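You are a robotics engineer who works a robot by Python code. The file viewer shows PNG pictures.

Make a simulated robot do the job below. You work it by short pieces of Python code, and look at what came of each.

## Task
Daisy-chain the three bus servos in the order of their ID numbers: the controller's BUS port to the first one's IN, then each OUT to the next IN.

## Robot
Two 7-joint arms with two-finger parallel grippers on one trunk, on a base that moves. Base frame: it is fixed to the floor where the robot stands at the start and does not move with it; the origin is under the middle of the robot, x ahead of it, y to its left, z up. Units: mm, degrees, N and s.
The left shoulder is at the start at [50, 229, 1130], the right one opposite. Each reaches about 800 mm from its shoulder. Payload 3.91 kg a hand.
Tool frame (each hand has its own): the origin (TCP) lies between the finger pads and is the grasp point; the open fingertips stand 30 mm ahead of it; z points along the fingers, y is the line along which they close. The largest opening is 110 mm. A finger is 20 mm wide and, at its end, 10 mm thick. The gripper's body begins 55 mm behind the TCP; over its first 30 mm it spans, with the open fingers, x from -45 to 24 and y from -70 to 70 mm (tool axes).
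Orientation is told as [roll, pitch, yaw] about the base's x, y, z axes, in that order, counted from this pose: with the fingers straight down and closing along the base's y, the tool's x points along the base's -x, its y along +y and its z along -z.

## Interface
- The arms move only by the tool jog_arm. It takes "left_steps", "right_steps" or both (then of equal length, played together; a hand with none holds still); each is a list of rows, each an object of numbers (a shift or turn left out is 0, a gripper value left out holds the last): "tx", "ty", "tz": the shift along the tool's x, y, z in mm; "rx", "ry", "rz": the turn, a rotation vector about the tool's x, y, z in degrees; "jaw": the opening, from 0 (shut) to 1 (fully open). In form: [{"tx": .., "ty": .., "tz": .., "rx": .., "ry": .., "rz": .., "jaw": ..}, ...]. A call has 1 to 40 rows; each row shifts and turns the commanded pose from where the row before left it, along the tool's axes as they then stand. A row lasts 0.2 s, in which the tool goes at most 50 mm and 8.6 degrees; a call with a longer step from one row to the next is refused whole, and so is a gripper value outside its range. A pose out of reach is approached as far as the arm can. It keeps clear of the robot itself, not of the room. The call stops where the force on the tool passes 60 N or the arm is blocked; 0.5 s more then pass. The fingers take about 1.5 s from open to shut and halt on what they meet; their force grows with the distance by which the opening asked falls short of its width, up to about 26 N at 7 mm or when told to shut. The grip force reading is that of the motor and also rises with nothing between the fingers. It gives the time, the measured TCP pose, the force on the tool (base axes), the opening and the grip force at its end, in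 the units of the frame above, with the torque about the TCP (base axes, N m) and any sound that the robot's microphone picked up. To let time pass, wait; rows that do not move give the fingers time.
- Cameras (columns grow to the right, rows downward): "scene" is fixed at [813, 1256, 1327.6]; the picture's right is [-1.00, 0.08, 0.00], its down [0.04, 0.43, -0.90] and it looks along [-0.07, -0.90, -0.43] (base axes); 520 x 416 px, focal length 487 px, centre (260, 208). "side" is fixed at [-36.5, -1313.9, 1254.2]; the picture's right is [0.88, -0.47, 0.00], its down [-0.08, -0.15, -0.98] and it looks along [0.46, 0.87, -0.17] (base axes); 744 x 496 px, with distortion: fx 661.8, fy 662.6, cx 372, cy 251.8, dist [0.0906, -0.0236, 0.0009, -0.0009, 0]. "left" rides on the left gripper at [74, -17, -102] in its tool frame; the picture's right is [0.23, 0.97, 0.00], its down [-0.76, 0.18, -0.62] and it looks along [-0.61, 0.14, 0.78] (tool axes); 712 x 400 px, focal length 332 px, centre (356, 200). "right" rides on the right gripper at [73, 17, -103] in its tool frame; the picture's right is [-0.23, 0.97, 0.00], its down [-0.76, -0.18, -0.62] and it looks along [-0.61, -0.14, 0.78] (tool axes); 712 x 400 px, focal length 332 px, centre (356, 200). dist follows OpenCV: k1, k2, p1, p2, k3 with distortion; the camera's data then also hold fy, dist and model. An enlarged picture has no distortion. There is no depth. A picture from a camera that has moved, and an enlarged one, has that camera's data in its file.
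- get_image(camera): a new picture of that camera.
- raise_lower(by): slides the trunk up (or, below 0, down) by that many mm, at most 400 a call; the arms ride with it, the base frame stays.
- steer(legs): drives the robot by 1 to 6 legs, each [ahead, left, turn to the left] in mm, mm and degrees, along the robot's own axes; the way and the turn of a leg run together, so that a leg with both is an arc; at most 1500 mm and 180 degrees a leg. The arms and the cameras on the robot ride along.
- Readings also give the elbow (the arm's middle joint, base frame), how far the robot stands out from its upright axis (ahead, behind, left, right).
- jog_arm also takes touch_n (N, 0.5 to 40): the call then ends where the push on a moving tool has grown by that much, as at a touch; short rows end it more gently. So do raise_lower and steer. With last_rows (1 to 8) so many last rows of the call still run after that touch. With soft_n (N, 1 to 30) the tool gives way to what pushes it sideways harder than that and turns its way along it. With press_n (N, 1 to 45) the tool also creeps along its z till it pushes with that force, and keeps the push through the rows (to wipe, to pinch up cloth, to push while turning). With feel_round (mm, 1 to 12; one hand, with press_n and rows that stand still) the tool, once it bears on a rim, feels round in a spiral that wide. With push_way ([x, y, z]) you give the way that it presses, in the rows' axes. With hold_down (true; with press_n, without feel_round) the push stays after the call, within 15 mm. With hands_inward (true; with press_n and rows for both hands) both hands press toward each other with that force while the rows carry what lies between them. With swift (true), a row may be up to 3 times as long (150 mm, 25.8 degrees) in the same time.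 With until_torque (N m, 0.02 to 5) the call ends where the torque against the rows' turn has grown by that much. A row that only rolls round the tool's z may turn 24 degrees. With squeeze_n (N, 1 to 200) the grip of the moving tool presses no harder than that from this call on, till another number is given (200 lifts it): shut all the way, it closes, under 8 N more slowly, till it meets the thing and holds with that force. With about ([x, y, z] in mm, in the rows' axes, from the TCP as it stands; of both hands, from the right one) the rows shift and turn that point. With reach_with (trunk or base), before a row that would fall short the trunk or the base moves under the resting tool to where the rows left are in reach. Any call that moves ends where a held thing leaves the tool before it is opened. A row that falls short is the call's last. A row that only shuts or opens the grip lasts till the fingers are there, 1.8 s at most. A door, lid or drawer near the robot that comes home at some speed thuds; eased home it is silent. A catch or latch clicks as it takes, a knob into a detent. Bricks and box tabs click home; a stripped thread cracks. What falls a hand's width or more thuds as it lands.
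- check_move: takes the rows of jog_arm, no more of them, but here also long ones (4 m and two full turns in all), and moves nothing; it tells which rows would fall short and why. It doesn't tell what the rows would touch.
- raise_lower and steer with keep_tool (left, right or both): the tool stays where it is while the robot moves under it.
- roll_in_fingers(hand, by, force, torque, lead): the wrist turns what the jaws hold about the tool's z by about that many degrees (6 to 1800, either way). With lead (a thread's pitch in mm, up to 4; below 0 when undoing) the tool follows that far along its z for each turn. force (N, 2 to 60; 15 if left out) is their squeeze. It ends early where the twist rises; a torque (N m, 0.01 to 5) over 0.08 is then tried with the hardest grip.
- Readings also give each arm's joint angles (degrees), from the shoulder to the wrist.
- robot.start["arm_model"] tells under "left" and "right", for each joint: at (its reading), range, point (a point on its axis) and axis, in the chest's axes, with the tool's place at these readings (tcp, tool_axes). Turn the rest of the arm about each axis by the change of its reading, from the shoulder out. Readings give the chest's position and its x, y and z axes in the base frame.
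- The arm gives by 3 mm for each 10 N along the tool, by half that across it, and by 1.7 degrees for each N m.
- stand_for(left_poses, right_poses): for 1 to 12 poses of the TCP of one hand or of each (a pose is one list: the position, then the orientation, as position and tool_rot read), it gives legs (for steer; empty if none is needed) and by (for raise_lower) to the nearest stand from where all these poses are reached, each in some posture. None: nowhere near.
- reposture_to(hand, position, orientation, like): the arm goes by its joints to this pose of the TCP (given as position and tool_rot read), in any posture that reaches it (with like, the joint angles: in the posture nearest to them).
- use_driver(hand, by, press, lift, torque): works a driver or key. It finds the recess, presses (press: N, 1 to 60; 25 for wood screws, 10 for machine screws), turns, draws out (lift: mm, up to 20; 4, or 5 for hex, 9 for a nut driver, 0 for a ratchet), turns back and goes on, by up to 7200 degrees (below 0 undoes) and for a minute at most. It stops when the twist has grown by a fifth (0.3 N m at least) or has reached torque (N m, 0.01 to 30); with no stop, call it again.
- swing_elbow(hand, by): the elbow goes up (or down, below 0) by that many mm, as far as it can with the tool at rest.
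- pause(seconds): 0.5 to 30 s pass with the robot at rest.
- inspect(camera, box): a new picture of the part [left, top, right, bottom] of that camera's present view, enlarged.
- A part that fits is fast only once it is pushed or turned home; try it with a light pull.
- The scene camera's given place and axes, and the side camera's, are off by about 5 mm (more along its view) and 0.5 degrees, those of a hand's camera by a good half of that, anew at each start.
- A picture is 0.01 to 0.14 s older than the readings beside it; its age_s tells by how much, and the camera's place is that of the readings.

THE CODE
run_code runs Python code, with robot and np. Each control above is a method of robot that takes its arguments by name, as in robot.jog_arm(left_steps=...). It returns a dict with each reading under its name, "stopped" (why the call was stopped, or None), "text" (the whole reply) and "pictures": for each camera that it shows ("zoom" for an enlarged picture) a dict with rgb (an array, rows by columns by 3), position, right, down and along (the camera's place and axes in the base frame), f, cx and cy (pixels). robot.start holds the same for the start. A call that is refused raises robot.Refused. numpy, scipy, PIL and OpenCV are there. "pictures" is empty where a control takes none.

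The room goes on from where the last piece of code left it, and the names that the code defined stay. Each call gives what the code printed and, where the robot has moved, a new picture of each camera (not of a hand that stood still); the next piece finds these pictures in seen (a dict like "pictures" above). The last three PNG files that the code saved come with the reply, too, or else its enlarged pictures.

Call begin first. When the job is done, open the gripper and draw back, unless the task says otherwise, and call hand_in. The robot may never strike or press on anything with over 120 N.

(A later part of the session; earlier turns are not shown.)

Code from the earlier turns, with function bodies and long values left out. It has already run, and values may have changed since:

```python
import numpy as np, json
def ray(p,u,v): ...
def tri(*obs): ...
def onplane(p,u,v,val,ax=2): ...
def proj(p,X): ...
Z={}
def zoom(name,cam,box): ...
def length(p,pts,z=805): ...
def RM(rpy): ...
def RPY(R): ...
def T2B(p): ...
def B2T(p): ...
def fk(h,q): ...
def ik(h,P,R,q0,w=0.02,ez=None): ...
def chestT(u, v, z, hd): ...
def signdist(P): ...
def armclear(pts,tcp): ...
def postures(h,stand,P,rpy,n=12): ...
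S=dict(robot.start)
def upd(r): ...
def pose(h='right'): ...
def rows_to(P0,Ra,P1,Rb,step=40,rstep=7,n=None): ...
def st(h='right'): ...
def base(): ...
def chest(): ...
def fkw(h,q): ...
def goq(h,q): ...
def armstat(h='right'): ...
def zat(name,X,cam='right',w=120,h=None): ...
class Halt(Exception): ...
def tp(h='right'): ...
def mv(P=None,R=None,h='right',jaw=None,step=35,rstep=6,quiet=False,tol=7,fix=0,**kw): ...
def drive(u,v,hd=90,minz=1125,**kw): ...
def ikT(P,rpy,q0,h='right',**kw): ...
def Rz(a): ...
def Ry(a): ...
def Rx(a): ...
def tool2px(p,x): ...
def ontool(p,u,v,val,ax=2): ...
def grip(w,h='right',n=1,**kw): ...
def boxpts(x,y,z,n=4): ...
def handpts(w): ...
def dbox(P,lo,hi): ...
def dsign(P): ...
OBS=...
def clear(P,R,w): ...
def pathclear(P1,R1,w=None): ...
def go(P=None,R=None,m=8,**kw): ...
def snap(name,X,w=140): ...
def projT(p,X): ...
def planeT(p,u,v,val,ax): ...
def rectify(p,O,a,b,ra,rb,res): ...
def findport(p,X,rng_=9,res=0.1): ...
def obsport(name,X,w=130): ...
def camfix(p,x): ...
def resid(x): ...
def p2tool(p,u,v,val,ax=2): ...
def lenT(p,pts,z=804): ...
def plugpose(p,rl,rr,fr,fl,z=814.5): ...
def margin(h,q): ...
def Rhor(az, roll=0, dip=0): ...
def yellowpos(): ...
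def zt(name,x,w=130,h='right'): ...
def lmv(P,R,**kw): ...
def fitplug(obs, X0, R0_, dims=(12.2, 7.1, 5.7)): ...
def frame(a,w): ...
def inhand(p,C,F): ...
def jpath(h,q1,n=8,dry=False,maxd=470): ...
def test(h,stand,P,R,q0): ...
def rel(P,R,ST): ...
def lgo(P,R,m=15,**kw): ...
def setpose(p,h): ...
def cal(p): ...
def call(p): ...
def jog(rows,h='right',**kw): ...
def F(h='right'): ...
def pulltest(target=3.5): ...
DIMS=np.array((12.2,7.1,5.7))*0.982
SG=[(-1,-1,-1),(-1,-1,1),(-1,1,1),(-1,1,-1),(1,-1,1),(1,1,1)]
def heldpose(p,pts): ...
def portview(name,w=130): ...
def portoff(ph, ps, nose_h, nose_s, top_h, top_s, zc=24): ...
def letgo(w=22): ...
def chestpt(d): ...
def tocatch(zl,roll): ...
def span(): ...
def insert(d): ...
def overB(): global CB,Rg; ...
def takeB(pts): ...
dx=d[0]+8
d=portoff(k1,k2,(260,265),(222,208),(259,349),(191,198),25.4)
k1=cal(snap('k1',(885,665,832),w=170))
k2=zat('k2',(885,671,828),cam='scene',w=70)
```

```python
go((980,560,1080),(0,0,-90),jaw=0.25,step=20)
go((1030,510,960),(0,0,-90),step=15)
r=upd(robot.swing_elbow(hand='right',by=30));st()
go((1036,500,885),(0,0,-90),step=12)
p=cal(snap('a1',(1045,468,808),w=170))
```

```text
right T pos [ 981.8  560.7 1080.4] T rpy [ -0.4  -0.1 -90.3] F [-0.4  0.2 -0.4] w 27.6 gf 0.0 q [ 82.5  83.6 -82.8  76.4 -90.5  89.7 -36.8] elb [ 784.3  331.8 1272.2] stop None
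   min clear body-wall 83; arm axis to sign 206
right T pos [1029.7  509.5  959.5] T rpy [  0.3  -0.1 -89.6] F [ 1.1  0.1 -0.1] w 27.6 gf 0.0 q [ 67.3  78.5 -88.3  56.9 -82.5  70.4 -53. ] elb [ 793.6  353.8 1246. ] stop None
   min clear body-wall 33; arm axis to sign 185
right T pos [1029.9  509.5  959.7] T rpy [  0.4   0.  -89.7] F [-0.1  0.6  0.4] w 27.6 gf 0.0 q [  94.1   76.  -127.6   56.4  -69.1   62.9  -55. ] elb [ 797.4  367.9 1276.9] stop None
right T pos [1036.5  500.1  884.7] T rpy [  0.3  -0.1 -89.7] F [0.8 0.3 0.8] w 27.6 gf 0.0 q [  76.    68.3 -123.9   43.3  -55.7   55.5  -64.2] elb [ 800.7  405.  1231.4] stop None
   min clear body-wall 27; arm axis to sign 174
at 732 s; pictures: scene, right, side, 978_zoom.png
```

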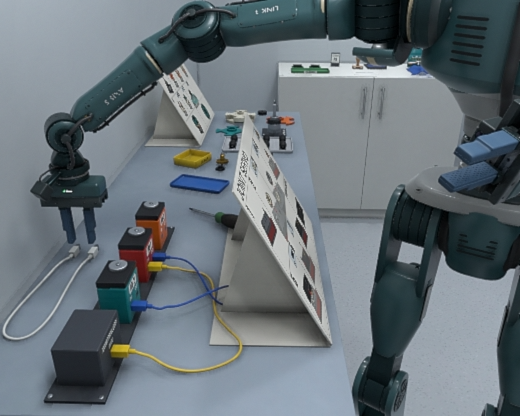

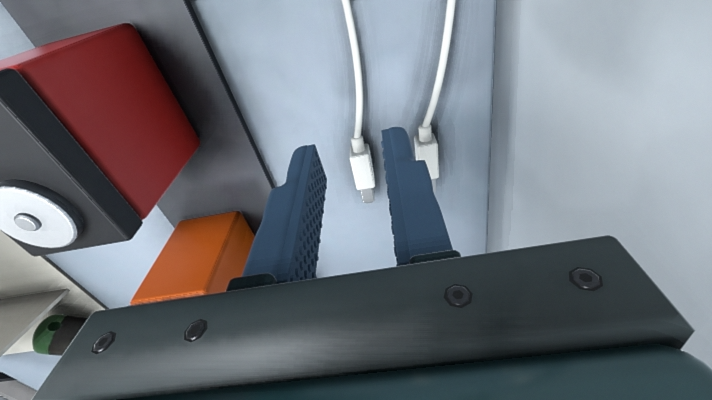

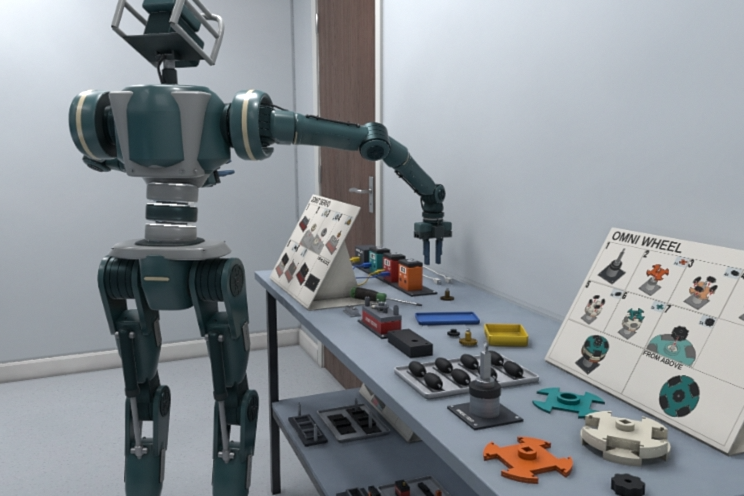

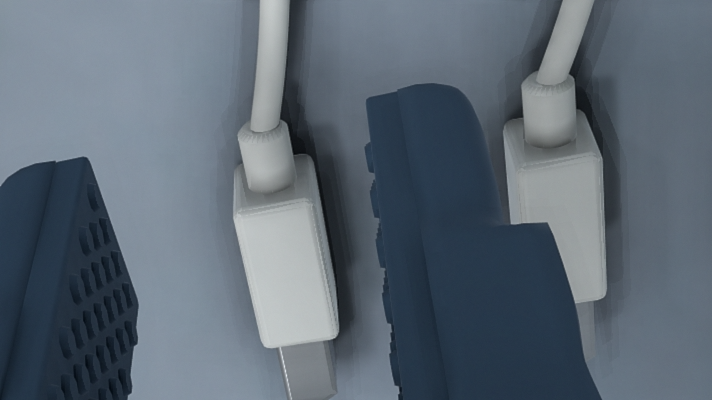

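```python
pr=cal(seen['right'])
print('wall',planeT(pr,518,10,800,2),planeT(pr,505,240,800,2),'servo back top',planeT(pr,142,222,890,2),planeT(pr,20,72,890,2))
c,yaw=plugpose(p,(234,212),(315,201),(338,336),(264,348),z=814)
Rg=RM((0,0,yaw));G=np.array([c[0],c[1],832.5])+Rg[:,0]*3
print({k:round(v) for k,v in clear(G,Rg,28).items() if v<40})
```

```text
wall [1127.6  533.2  800. ] [1130.5  370.   800. ] servo back top [957.5 511.4 890. ] [958.5 569.  890. ]
centre [1035.9  465.3  814. ] len 24.3 width 11.5 yaw -92.5
{'fing-servos': 40, 'body-servos': 2, 'body-wall': 26}
at 732 s; pictures: none, as the robot has not moved
```

```python
OBS['wall']=((1127,-2000,0),(1300,2000,3000));OBS['servos']=((897,385,800),(958,850,893))
Rg=RM((0,0,-90.7));G=np.array([c[0]+0.5,c[1],832.5])+Rg[:,0]*3
go(G+[0,0,22],Rg,fix=1,step=10)
r=go(G,Rg,step=3,touch_n=2.5,m=2)
p=cal(zt('a1',(-3,0,24),w=160))
```

```text
right T pos [1037.2  468.4  854.7] T rpy [ -0.2  -0.1 -90.7] F [-0.4 -0.1  0. ] w 27.6 gf 0.1 q [  66.4   66.9 -120.7   36.4  -48.1   54.   -71.1] elb [ 796.1  405.1 1208.5] stop None
   min clear body-servos 18; arm axis to sign 155
right T pos [1036.2  468.3  832.5] T rpy [  0.    0.4 -90.7] F [-0.4 -0.2  0. ] w 27.6 gf 0.0 q [  60.    63.2 -118.    30.3  -43.4   53.   -74.7] elb [ 793.3  412.8 1190.6] stop None
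   min clear body-servos 6; arm axis to sign 135
at 736 s; pictures: scene, right, side, 986_zoom.png
```

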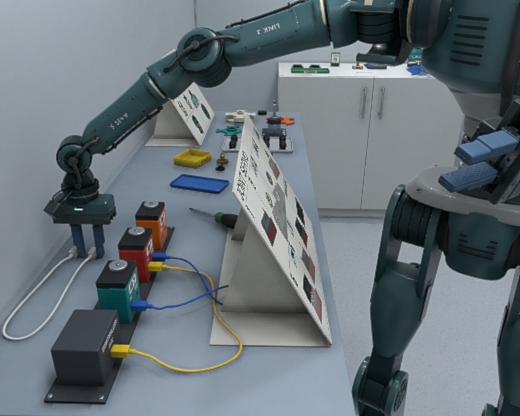

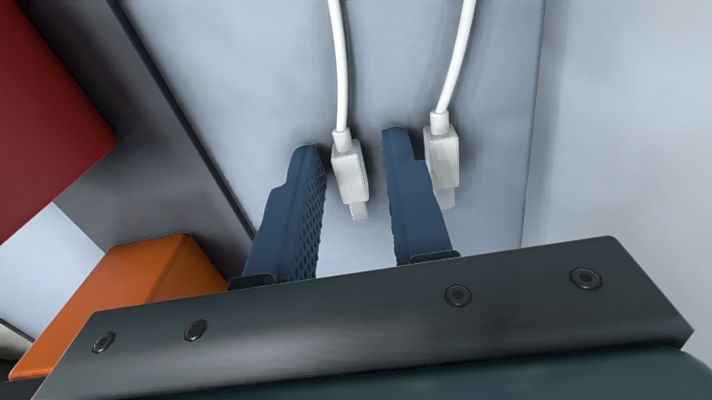

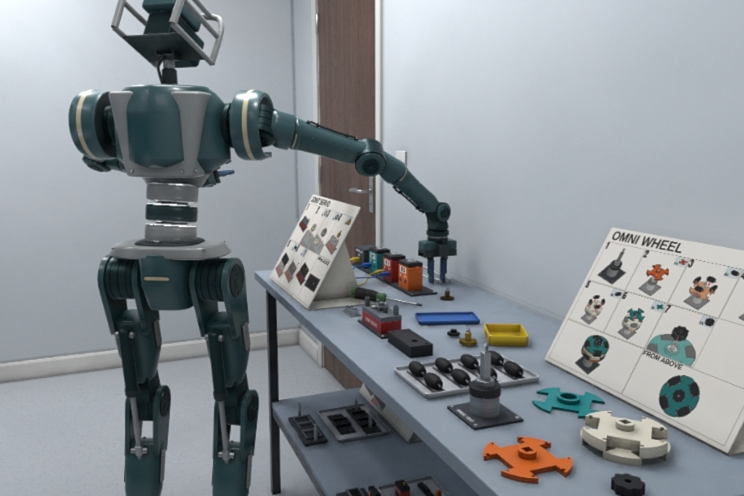

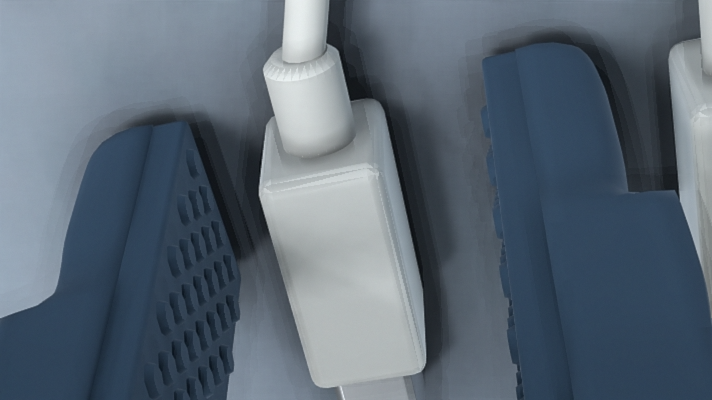

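```python
grip(0,n=3)
if not 10<S['right_gripper_width']<12: raise Halt('grip')
go((1036,475,950),(0,0,-90),step=10,m=2)
go((1025,490,1100),Ry(-20)@RM((0,0,-90)),step=12)
go((1030,490,1240),Ry(-50)@RM((0,0,-90)),step=10)
go((1025,470,1420),Ry(-72)@RM((0,0,-90)),step=8)
zoom('s','side',[370,200,520,300]);
```

```text
right T pos [1036.2  468.2  832.6] T rpy [  0.1   0.4 -91.2] F [ 0.2 -0.9  0.6] w 10.7 gf 26.4 q [  60.    63.2 -118.1   30.3  -43.4   53.   -74.2] elb [ 793.3  412.8 1190.6] stop None
right T pos [1037.6  475.3  948.4] T rpy [ -0.1  -0.2 -89.8] F [-0.8  0.1  0.1] w 10.7 gf 25.9 q [  87.8   79.4 -119.8   54.2  -70.4   64.5  -59.6] elb [ 792.2  350.1 1260.6] stop None
   min clear body-servos 5; arm axis to sign 198
right T pos [1024.4  488.6 1101.3] T rpy [ 20.1   0.1 -90.2] F [-0.9 -0.1 -0.3] w 10.7 gf 26.3 q [ 104.6   97.1 -101.2   87.7 -107.6   80.6  -38. ] elb [ 753.9  270.7 1264.2] stop None
   min clear body-wall 17; arm axis to sign 199
right T pos [1029.8  490.2 1239.9] T rpy [ 50.2   0.1 -89.9] F [-1.1 -0.8 -0.5] w 10.7 gf 26.0 q [ 107.2  102.   -86.9  104.9 -131.8   84.   -32.6] elb [ 740.2  246.2 1257.3] stop None
   min clear body-wall 54; arm axis to sign 198
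right T pos [1026.7  470.3 1420.1] T rpy [ 71.6  -0.1 -89.8] F [ 0.4 -0.5 -0.7] w 10.7 gf 26.1 q [ 110.8   95.8  -66.7  103.2 -143.9   89.4  -46.6] elb [ 757.1  271.4 1273.7] stop None
   min clear fing-wall 64; arm axis to sign 206
at 752 s; pictures: scene, right, side, 997_zoom.png
```

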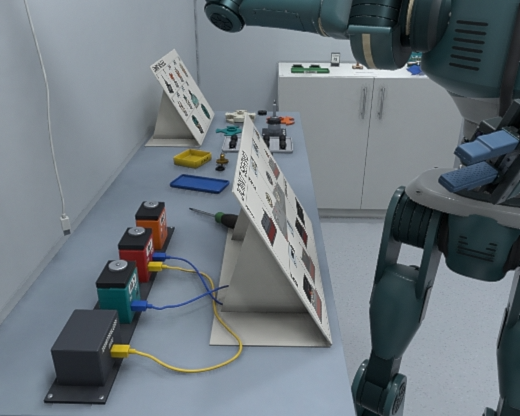

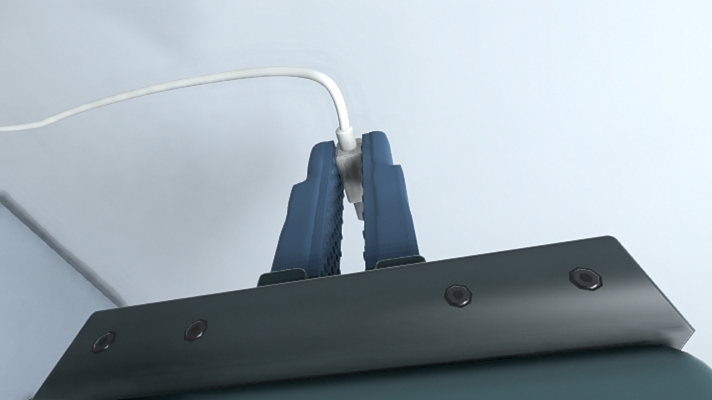

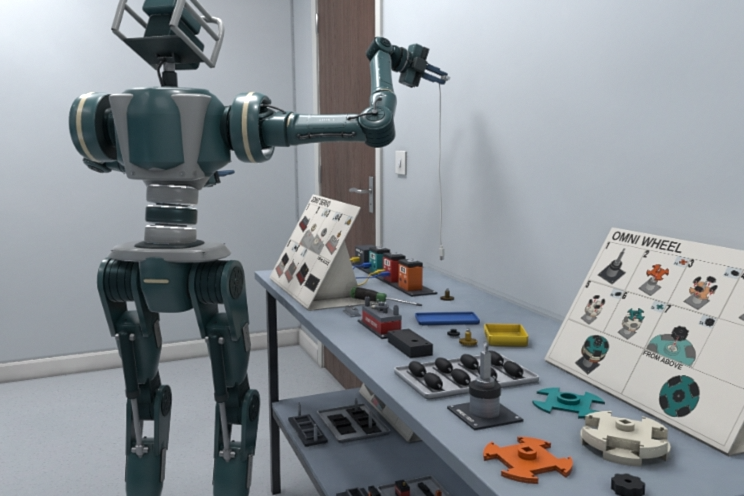

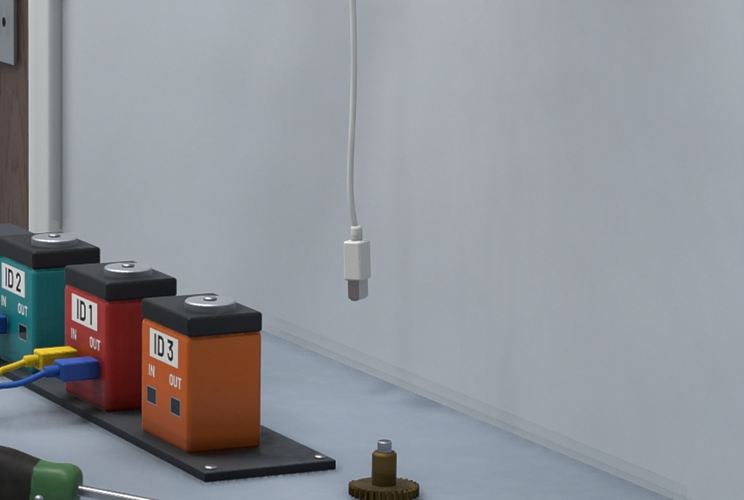

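```python
go((1000,570,1505),Ry(-80)@RM((0,0,-90)),step=8)
upd(robot.pause(seconds=2))
drive(265,0,60.4,touch_n=15)
upd(robot.pause(seconds=5))
drive(104,-15,60.4,touch_n=15)
```

```text
right T pos [ 998.7  570.9 1504.8] T rpy [ 80.    0.  -90.1] F [0.5 0.3 0.1] w 10.7 gf 25.6 q [ 115.2   75.   -67.    96.6 -157.1   97.2  -45.1] elb [ 790.9  363.2 1319.9] stop None
   min clear fing-wall 67; arm axis to sign 239
base T [265.9  -3.1] hd 60.5 chest [ 265.4   -0.4 1271.2] travel [-492.0, 11.0] out [449.0, 295.0, 429.0, 634.0]
right T pos [ 994.2   66.7 1506.4] T rpy [ 80.    0.  -89.9] F [ 0.2 -0.2  0. ] w 10.7 gf 25.5 q [ 115.1   75.1  -67.    96.6 -157.1   97.2  -45.1] elb [ 788.1 -139.2 1320.1] stop None
base T [104.6  -8.9] hd 60.7 chest [ 102.8   -9.9 1271.8] travel [-492.0, 11.0] out [450.0, 295.0, 429.0, 633.0]
right T pos [ 832.4   57.3 1505.1] T rpy [ 80.1   0.  -89.8] F [ 0.2 -0.1 -1.1] w 10.7 gf 25.8 q [ 115.1   75.1  -67.    96.6 -157.1   97.2  -45.1] elb [ 623.9 -148.4 1321.4] stop None
at 779 s; pictures: scene, right, left, side
```

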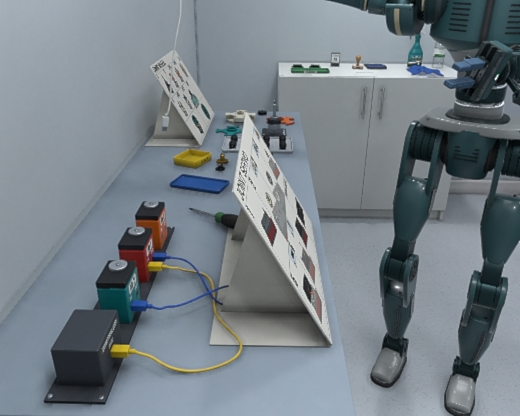

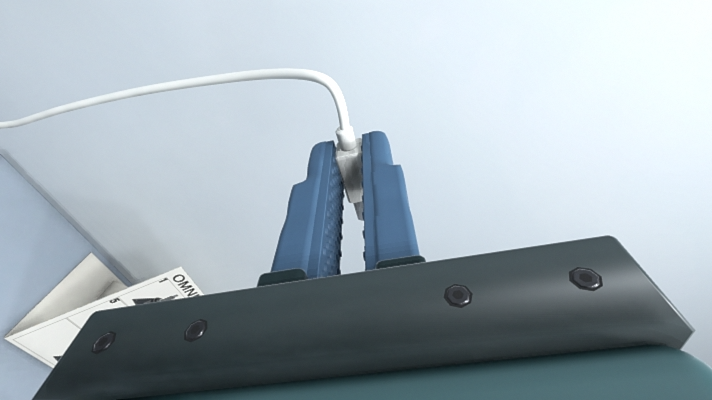

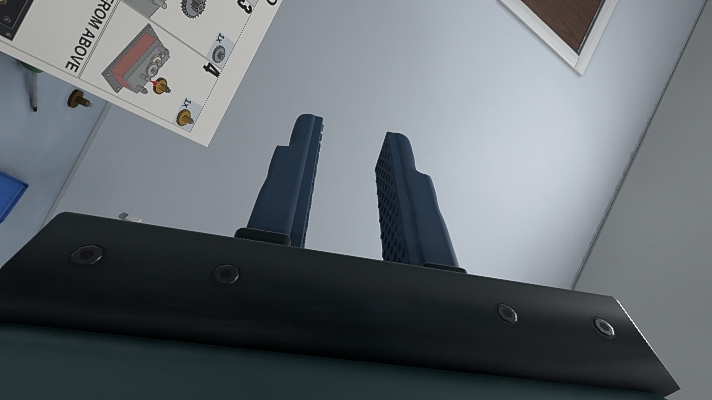

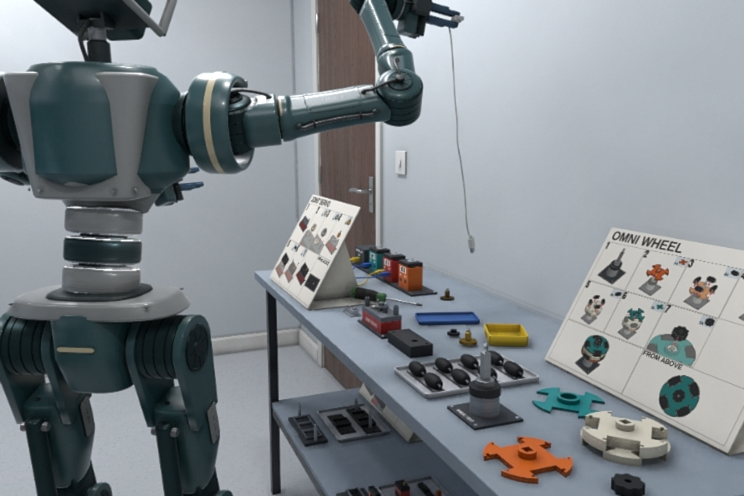

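```python
upd(robot.pause(seconds=4))
drive(0,-280,60.4)
lmv(*rel((20,170,1120),Rhor(65,10),(104,-252,1277,90)))
upd(robot.pause(seconds=4))
drive(0,-280,90)
upd(robot.pause(seconds=3))
go(chestpt((380,500,1440)),Rz(50)@Ry(-70)@RM((0,0,-100)),step=15,rstep=4)
upd(robot.pause(seconds=4))
go(chestpt((330,470,1270)),Rz(55)@Ry(-45)@RM((0,0,-110)),step=20,rstep=5)
go(chestpt((150,480,1137)),(0,0,-135),step=20,rstep=5)
drive(104,-252,90)
upd(robot.pause(seconds=5))
P,R=tp();tip=P+R@[-29.5,0,25]
Rl=np.column_stack([R[:,2],-R[:,1],R[:,0]])
lmv(tip-Rl[:,2]*(30+90),Rl,jaw=0.25)
lmv(tip-Rl[:,2]*(30+22),Rl,fix=1)
q=call(zt('hl',(0,0,50),w=150,h='left'))
```

```text
base T [  -1.6 -280.9] hd 61.0 chest [  -2.6 -282.9 1273.4] travel [-492.0, 11.0] out [450.0, 295.0, 429.0, 634.0]
right T pos [ 726.  -213.9 1505.7] T rpy [ 79.9   0.1 -89.7] F [-0.4  0.1 -0.2] w 10.7 gf 25.9 q [ 115.1   75.1  -67.    96.6 -157.1   97.2  -45.1] elb [ 521.6 -423.2 1324.9] stop None
left T pos [ 129.9  129.5 1118.6] T rpy [ 89.8 -80.  -53.8] F [0.2 0.4 0.9] w 25.4 gf 0.1 q [ 55.7  52.3 -93.4 136.8 -39.3 -62.2  85.6] elb [-297.1  133.8 1156.9] stop None
base T [  -1.1 -280.7] hd 89.69999999999999 chest [  -0.1 -281.2 1274.1] travel [-495.0, 8.0] out [461.0, 295.0, 522.0, 634.0]
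right T pos [ 602.4  132.1 1506. ] T rpy [ 80.    0.  -60.6] F [ 0.3 -0.5 -1.1] w 10.7 gf 26.3 q [ 114.8   75.4  -67.1   97.1 -157.    97.1  -44.7] elb [ 522.5 -149.3 1323.4] stop None
right T pos [ 380.4  218.4 1441.4] T rpy [ 69.6   9.4 -43.3] F [-0.1  0.7 -0.1] w 10.7 gf 26.2 q [ 113.1   57.3  -73.2  108.  -140.4  107.3  -15.4] elb [ 477.1  -66.2 1353.4] stop None
   min clear fing-sign 455; arm axis to sign 541
right T pos [ 331.9  188.  1270.7] T rpy [ 43.2  14.2 -49.4] F [ 0.3  0.1 -0.3] w 10.7 gf 26.1 q [  98.6   62.7  -73.9  120.9 -121.1  106.8   11.2] elb [ 496.7  -75.3 1306.8] stop None
   min clear fing-sign 429; arm axis to sign 516
right T pos [ 152.9  197.8 1134.1] T rpy [   0.1    0.  -135.3] F [ 0.3 -0.1  0.4] w 10.7 gf 26.2 q [ 98.1  36.7 -92.2  95.6 -83.3  92.1 103.9] elb [ 398.    25.9 1313.4] stop None
   min clear body-table 392; arm axis to sign 505
base T [ 108.  -252.3] hd 89.69999999999999 chest [ 105.  -253.8 1274.8] travel [-496.0, 7.0] out [541.0, 295.0, 522.0, 461.0]
right T pos [ 259.2  227.4 1134.3] T rpy [   0.1    0.  -135.3] F [ 0.7 -0.2 -0.5] w 10.7 gf 25.9 q [ 98.1  36.8 -92.2  95.6 -83.3  92.1 103.9] elb [ 502.2   53.5 1313.1] stop None
left T pos [ 154.7  121.1 1109.1] T rpy [ 44.7 -90.    0. ] F [-0.2 -0.7  0.5] w 27.9 gf 0.1 q [ 53.4  34.  -95.  130.7 -38.7 -52.7  88.7] elb [-279.8   15.1 1114.8] stop None
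left T pos [ 203.6  170.  1108.7] T rpy [-58.  -89.6 102.6] F [ 0.3 -0.1  0. ] w 27.9 gf 0.0 q [ 57.6  24.3 -92.2 118.2 -32.7 -49.3  89.5] elb [-232.1   46.9 1117.5] stop None
at 825 s; pictures: scene, right, left, side, 1028_zoom.png
```

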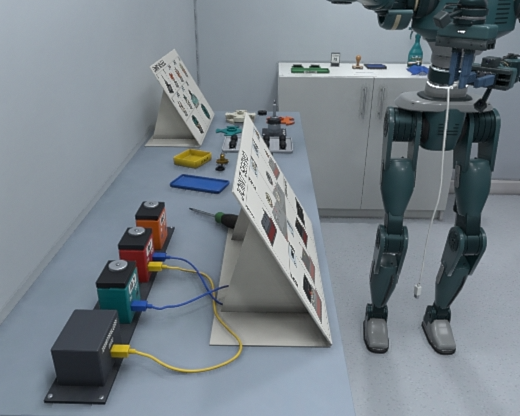

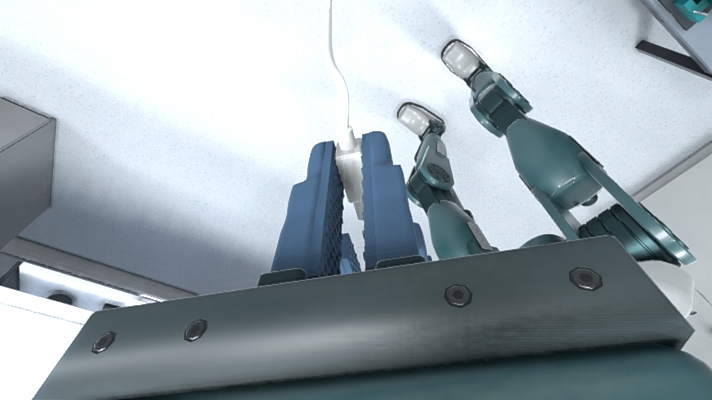

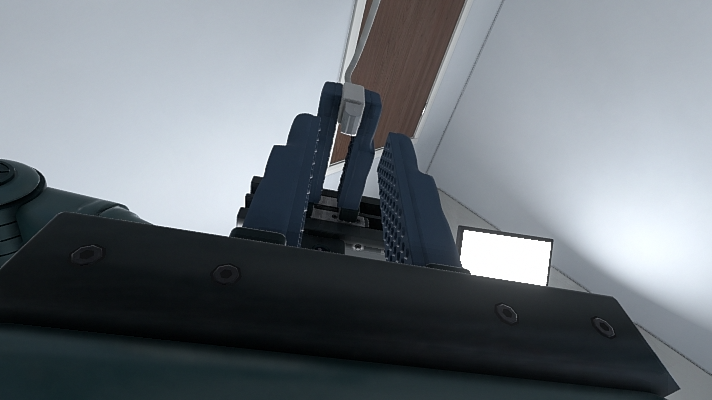

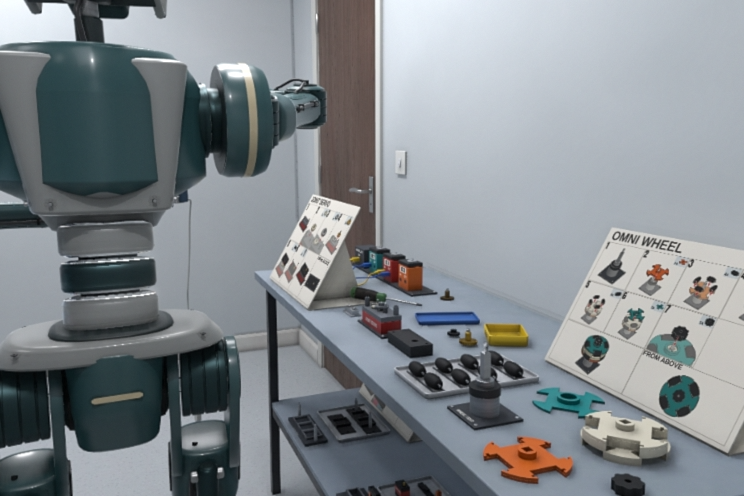

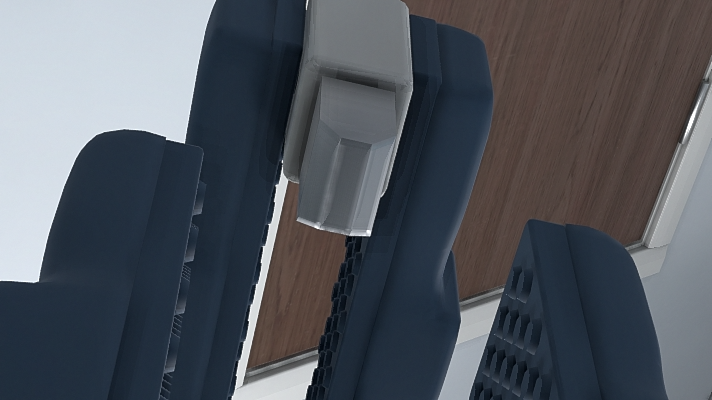

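```python
import inspect as _i
print(tp('left'),tp('right'),tip)
zt('hl',(0,0,28),w=130,h='left')
```

```text
(array([ 203.6,  170. , 1108.7]), array([[ 0. , -0.7,  0.7],
       [-0. ,  0.7,  0.7],
       [-1. , -0. , -0. ]])) (array([ 259.4,  227.4, 1134.5]), array([[ 0.7,  0.7,  0. ],
       [ 0.7, -0.7, -0. ],
       [ 0. ,  0. , -1. ]])) [ 238.4  206.6 1109.5]
at 825 s; pictures: 1031_zoom.png
```

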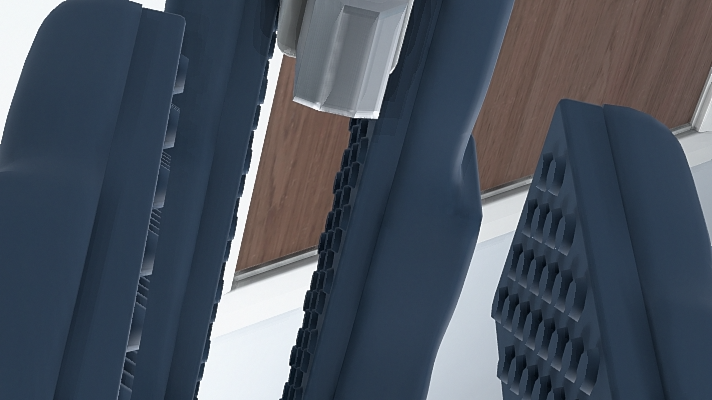

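```python
Pl,Rl_=tp('left'); tl=Rl_.T@(tip-Pl); m_=p2tool(q,345,186,tl[2]+0.5);print(tl,m_)
qq=call(Z['hl']); print(p2tool(qq,337,112,tl[2]+0.5))
lmv(Pl+Rl_@[(m_[0]+tl[0])/2,m_[1],tl[2]-19],Rl,step=8,touch_n=4)
zt('hl',(0,0,28),w=130,h='left')
```

```text
[-1.   1.6 50.4] [-0.9 -0.  50.9]
[-6.3  0.  50.9]
left T pos [ 225.6  193.1 1110.1] T rpy [ 151.3  -89.8 -106.5] F [0.  0.5 0.9] w 27.9 gf 0.0 q [ 59.   19.8 -91.4 111.2 -32.2 -46.8  90.6] elb [-210.9   53.6 1119.7] stop None
at 827 s; pictures: scene, left, side, 1035_zoom.png
```

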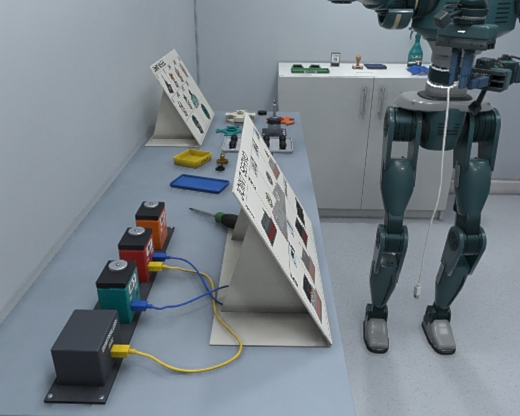

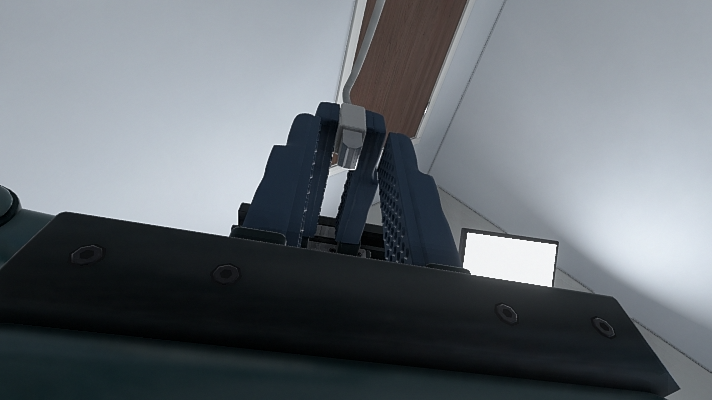

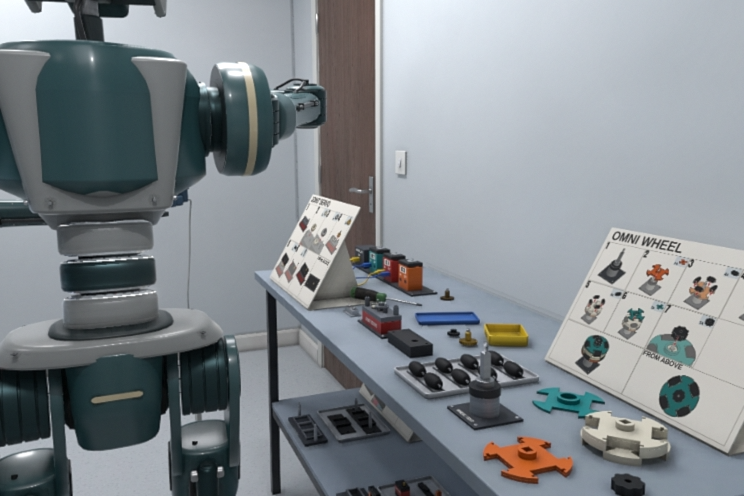

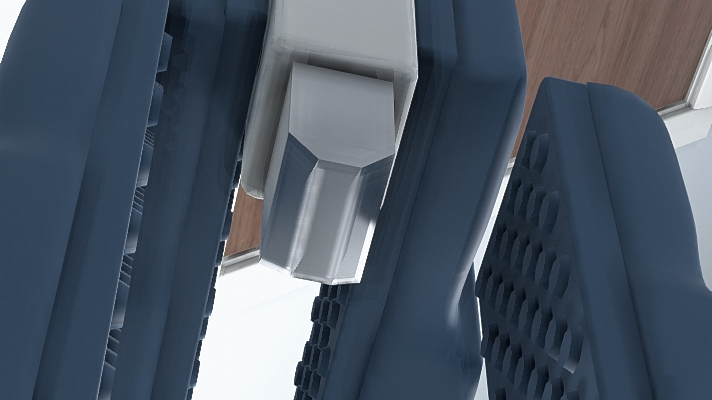

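```python
qq=call(Z['hl']); m2=p2tool(qq,328,221,19.3);print(m2, p2tool(qq,343,75,33.5))
if abs(m2[1])>0.6:
    jog([{'ty':float(np.clip(m2[1],-3,3))},{}],'left')
grip(0,h='left',n=3);st()
zt('hl',(0,0,28),w=130,h='left')
```

```text
[-0.9 -0.  19.3] [ 4.4 -0.1 33.5]
left T pos [ 225.6  192.9 1109.9] T rpy [ 151.   -89.8 -106.3] F [ 0.  -0.2 -0.2] w 6.9 gf 26.0 q [ 59.   19.8 -91.4 111.3 -32.2 -46.8  90.6] elb [-210.9   53.6 1119.7] stop None
right T pos [ 259.3  227.4 1134.6] T rpy [   0.     0.  -135.4] F [-0.6  0.5 -0.5] w 10.7 gf 26.6 q [ 98.1  36.8 -92.2  95.6 -83.4  92.  103.9] elb [ 507.6   54.4 1310.6] stop None
at 828 s; pictures: scene, left, side, 1039_zoom.png
```

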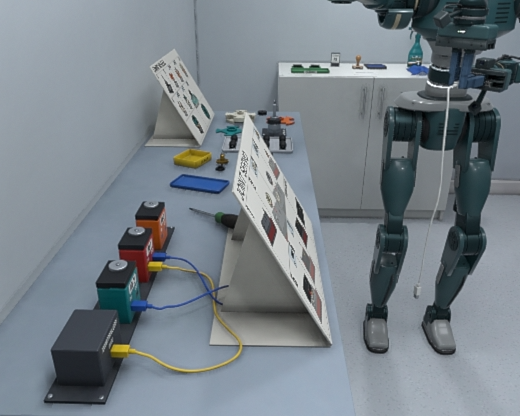

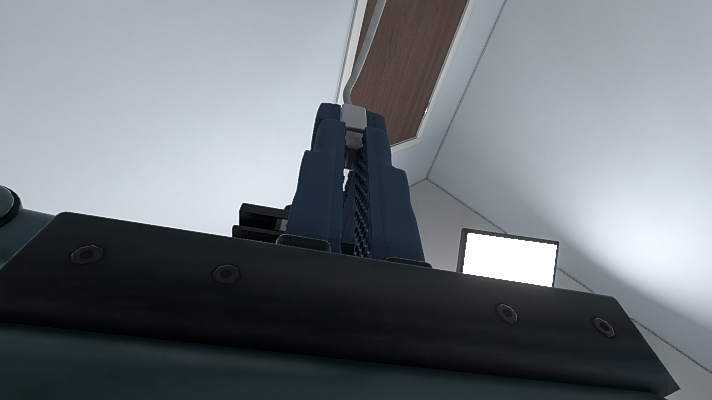

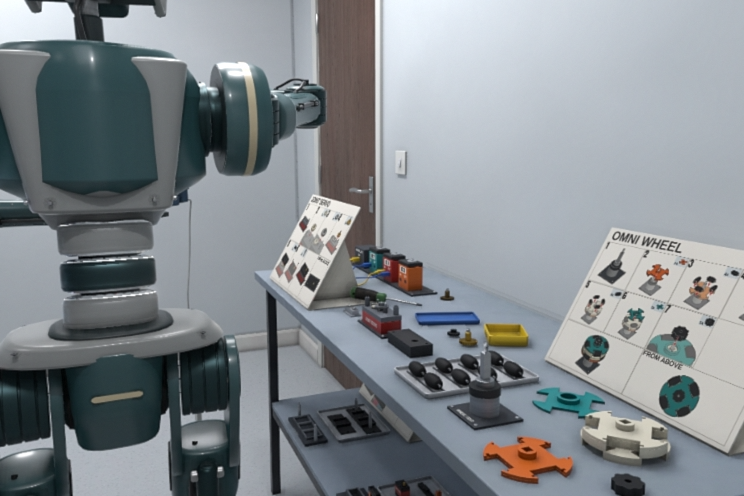

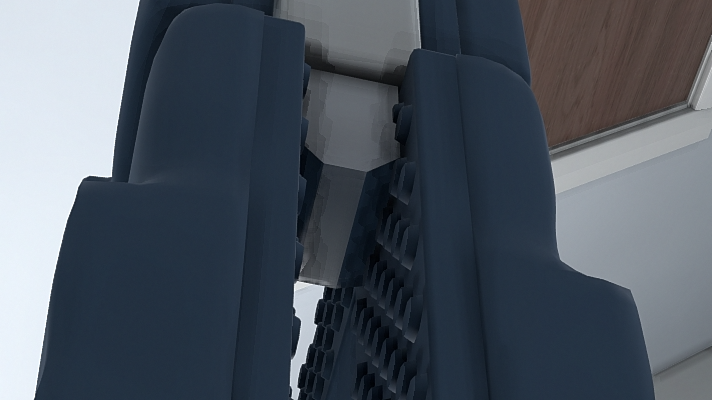

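```python
tocatch(1485,45)
st('left')
zoom('c','scene',[400,110,520,206])
```

```text
right T pos [ 258.   227.9 1133.5] T rpy [   0.     0.  -135.3] F [ 0.2  0.  -1.6] w 33.9 gf 0.0 q [ 98.1  36.7 -92.2  95.6 -83.4  92.  104. ] elb [ 502.1   54.1 1311.4] stop None
left T pos [ 189.1  283.4 1485.5] T rpy [ 90.4 -45.3 -30.9] F [ 0.2 -0.1 -0.2] w 6.9 gf 26.0 q [120.6  17.2 -87.3  95.3  36.8 -51.4  34.9] elb [-196.6   57.  1432.9] stop None
right T pos [ 401.5  190.  1078.5] T rpy [ -0.2  -0.3 -75.3] F [ 0.7 -0.4  0.1] w 33.9 gf 0.0 q [ 90.3  61.1 -92.4 105.6 -90.2  88.   29.4] elb [ 595.4  -36.5 1279.6] stop None
   min clear body-sign 277; arm axis to sign 390
[ 83.7  58.8 -90.5 104.4 -90.4  73.5  20.6]
[ 76.8  57.7 -88.4 104.5 -90.5  58.4  13. ]
[ 71.8  56.2 -88.3 103.8 -89.6  43.    4.6]
[ 64.3  54.8 -86.4 102.5 -89.2  27.7  -4.4]
[ 57.7  54.2 -84.9 102.  -91.6  12.2  -9.4]
[  39.5   52.1  -68.3  101.5 -109.8    4.2   -4.4]
[  18.9   45.9  -47.2  100.3 -121.9   -1.1   -9. ]
[   2.6   37.5  -30.1   99.8 -132.9   -6.4  -13.9]
right T pos [288.6 254.8 967.1] T rpy [ 29.4  88.9 -32.4] F [-0.9  0.4  0. ] w 33.9 gf 0.1 q [   2.6   37.5  -30.1   99.8 -132.9   -6.4  -13.9] elb [ 515.8 -175.5 1027.4] stop None
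left T pos [ 189.2  284.4 1485.4] T rpy [ 90.5 -45.5 -30.8] F [ 0.7 -0.3 -0.7] w 6.9 gf 26.3 q [120.6  17.2 -87.3  95.3  36.7 -51.5  35. ] elb [-196.8   57.6 1431.9] stop None
at 859 s; pictures: scene, right, left, side, 1067_zoom.png
```

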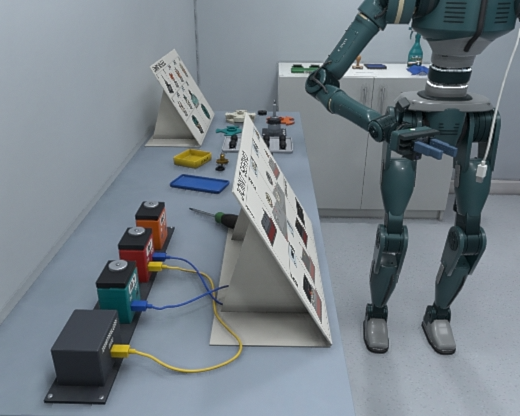

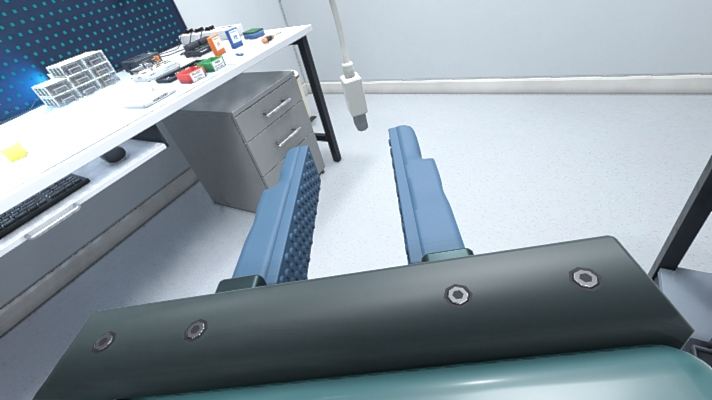

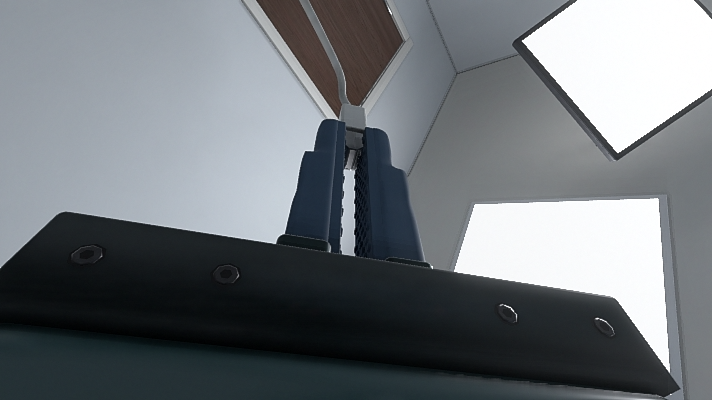

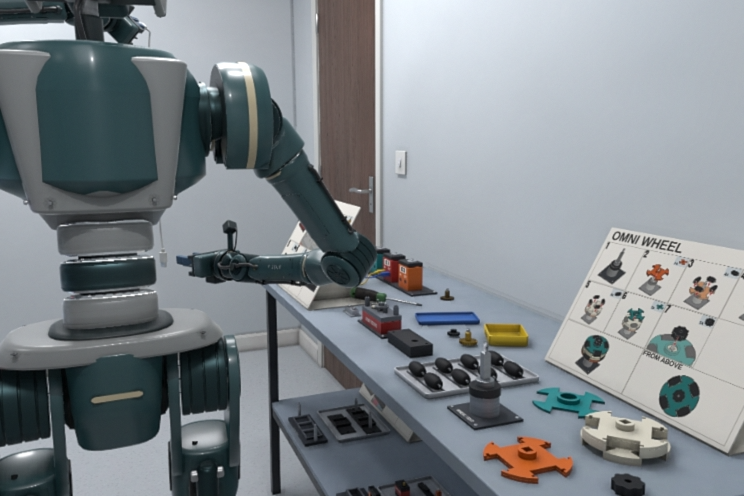

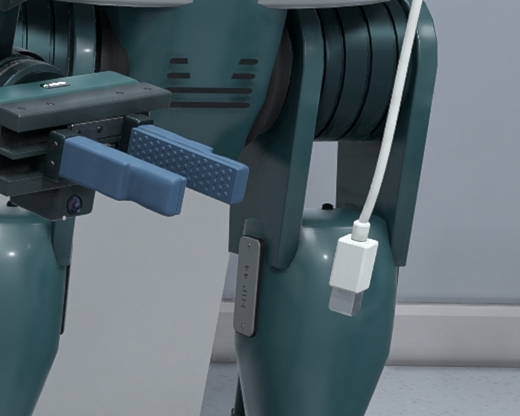

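```python
print(SG,DIMS)
pr=dict(seen['right']);pr['P'],pr['R']=pose('right');pr=cal(pr)
X,e=tri((Z['c'],353,262),(pr,354,93));X=B2T(X);print(X,e)
upd(robot.pause(seconds=4))
v1=cal(snap('v1',X,w=150));zoom('c','scene',[400,110,520,206])
```

```text
[(-1, -1, -1), (-1, -1, 1), (-1, 1, 1), (-1, 1, -1), (1, -1, 1), (1, 1, 1)] [12.   7.   5.6]
[229.1 365.1 956.9] [5.6 5.6]
at 863 s; pictures: scene, side, 1071_zoom.png, 1072_zoom.png
```

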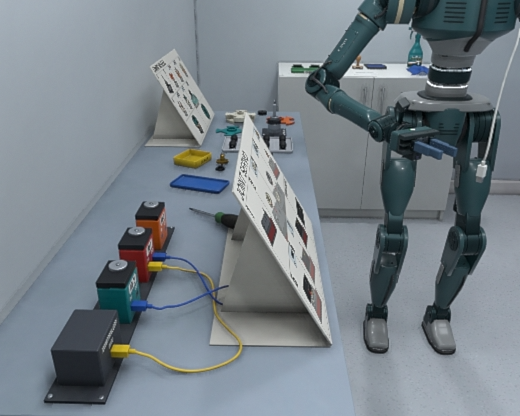

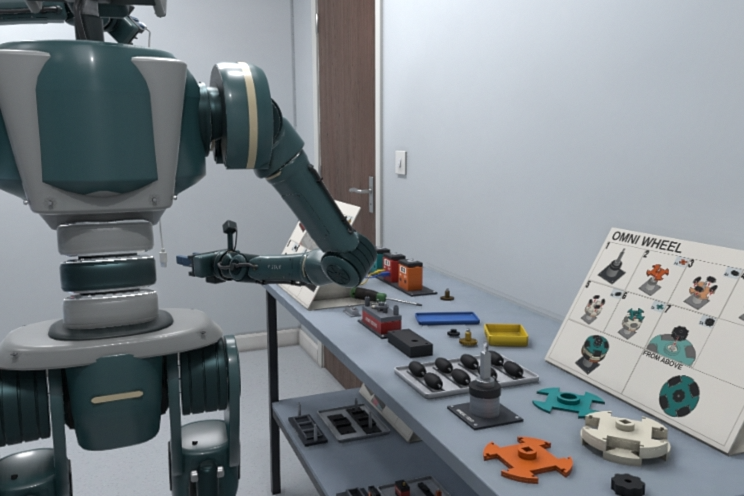

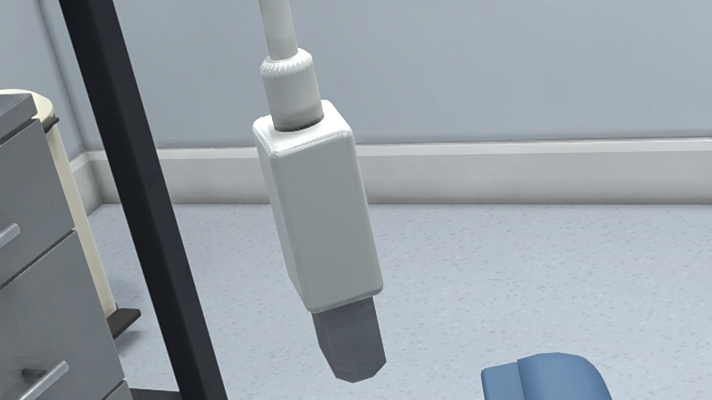

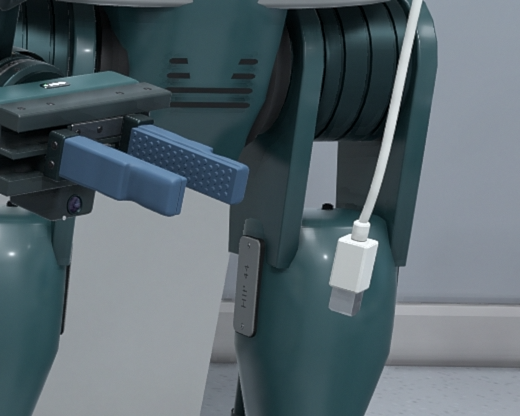

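```python
Pl,Rl_=tp('left')
Xv=np.array([X[0],X[1],Pl[2]])
lmv(Xv+Rz(55)@(Pl-Xv),Rz(55)@Rl_,step=8,rstep=3)
upd(robot.pause(seconds=12))
v1=cal(snap('v1',X,w=200));zoom('c','scene',[400,110,520,206])
```

```text
Traceback (most recent call last):
  File "code130", line 4, in <module>
    lmv(Xv+Rz(55)@(Pl-Xv),Rz(55)@Rl_,step=8,rstep=3)
    ~~~^^^^^^^^^^^^^^^^^^^^^^^^^^^^^^^^^^^^^^^^^^^^^
  File "code50", line 3, in lmv
    def lmv(P,R,**kw): return mv(P,R,h='left',**kw)
                              ~~^^^^^^^^^^^^^^^^^^^
  File "code22", line 14, in mv
    if 'every row is in reach' not in c: raise Halt(c)
                                         ^^^^^^^^^^^^^
Halt: left hand would fall short: row 16, 17, 18, 19 (row 16: the arm would meet the robot's body; short by 4.0 mm and 3.0 degrees; no clear posture reaches the last pose from here; it does with the base 0.0 mm ahead and -100.0 to the left; it does with the tool turned by [20.0, 7.0, -21.0] degrees about the base axes; with reach_with the robot looks for a place from which the rows are in reach)
at 863 s; pictures: scene, side
```

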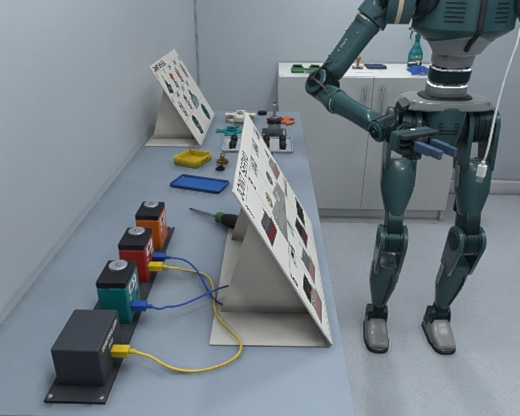

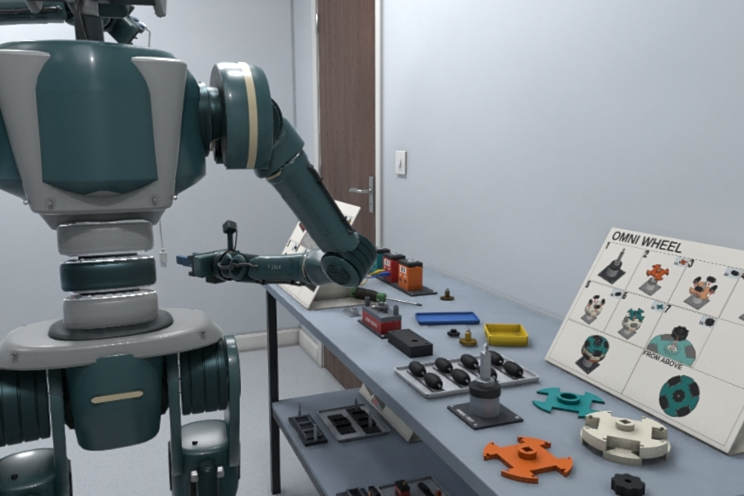

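```python
lmv(Xv+Rz(35)@(Pl-Xv),Rz(35)@Rl_,step=8,rstep=3)
upd(robot.pause(seconds=12))
v1=cal(snap('v1',X,w=200));zoom('c','scene',[400,110,520,206])
```

```text
left T pos [ 243.2  276.3 1484.7] T rpy [ 90.6 -45.2   4.2] F [-0.7  0.  -0.8] w 6.9 gf 26.4 q [127.1 -12.6 -91.8  70.   37.1 -88.   42. ] elb [ -38.6   35.  1452.2] stop None
at 878 s; pictures: scene, left, side, 1080_zoom.png, 1081_zoom.png
```

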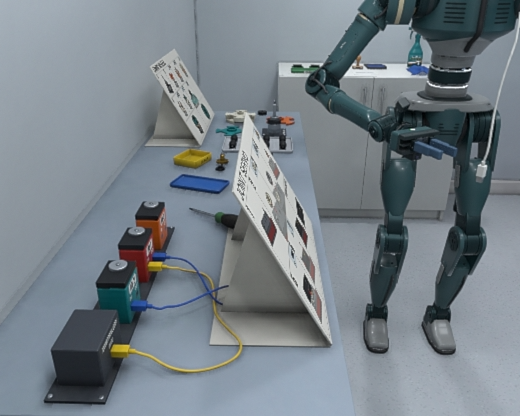

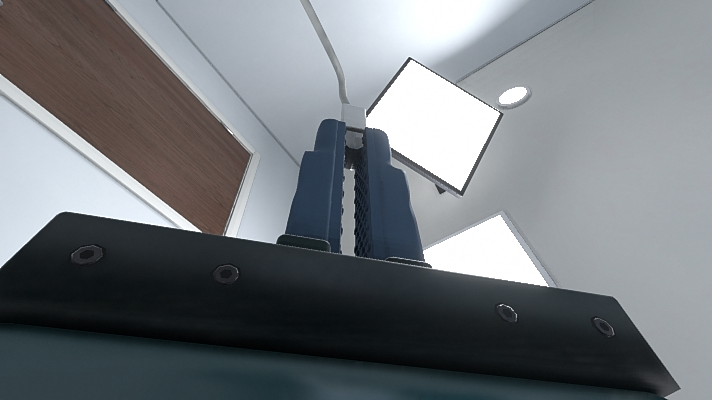

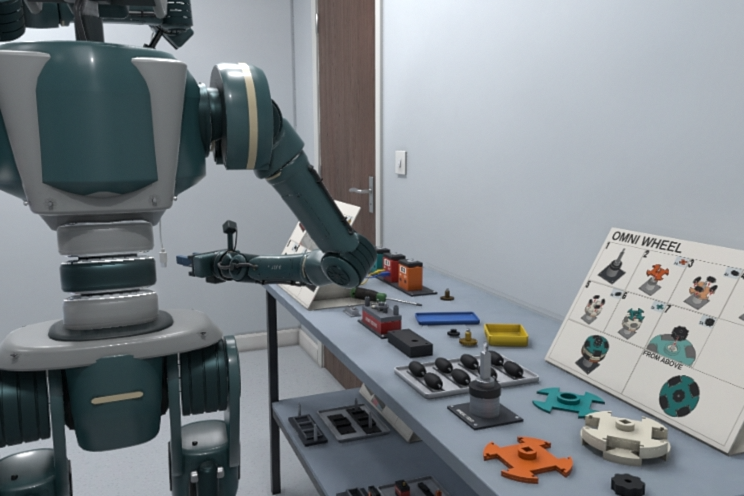

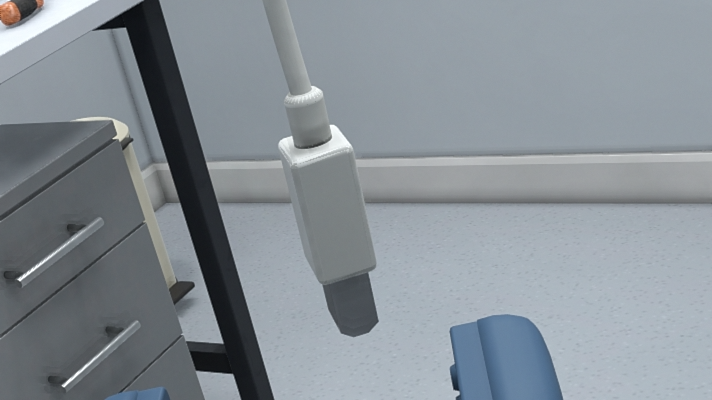

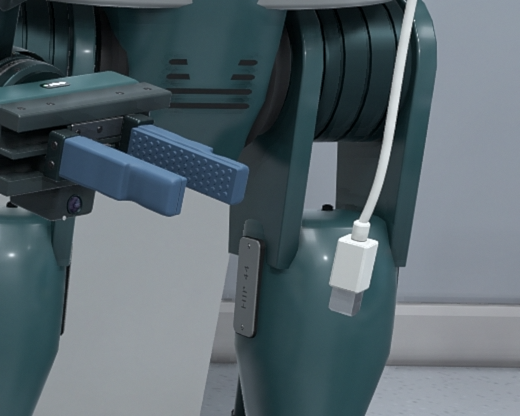

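```python
Rr=Rhor(38,180);F0=np.column_stack([-Rr[:,0],Rr[:,1],-Rr[:,2]])
obs=[(Z['c'],[((-1,1,-1),(338,238)),((-1,-1,-1),(364,247)),((-1,-1,1),(378,241)),((1,1,-1),(329,285)),((1,-1,-1),(356,292)),((1,-1,1),(369,284))]),
     (v1,[((-1,-1,1),(278,142)),((-1,1,1),(294,166)),((-1,1,-1),(354,150)),((-1,-1,-1),(335,124)),((1,1,1),(321,285)),((1,1,-1),(376,268))])]
C,Fp=fitplug(obs,X,F0,dims=DIMS);print(Fp.round(2).tolist(),np.degrees(np.arctan2(-Fp[1,2],-Fp[0,2])))
base()
```

```text
rms px 1.1 centre [227.1 362.7 961.2] off [-12.9  19.1]
[[-0.03, 0.66, -0.75], [0.02, -0.75, -0.66], [-1.0, -0.03, 0.01]] 41.66650520246345
base T [ 108.3 -252.3] hd 89.69999999999999 chest [ 104.5 -252.7 1274.5] travel [-496.0, 7.0] out [560.0, 295.0, 295.0, 483.0]
at 878 s; pictures: none, as the robot has not moved
```

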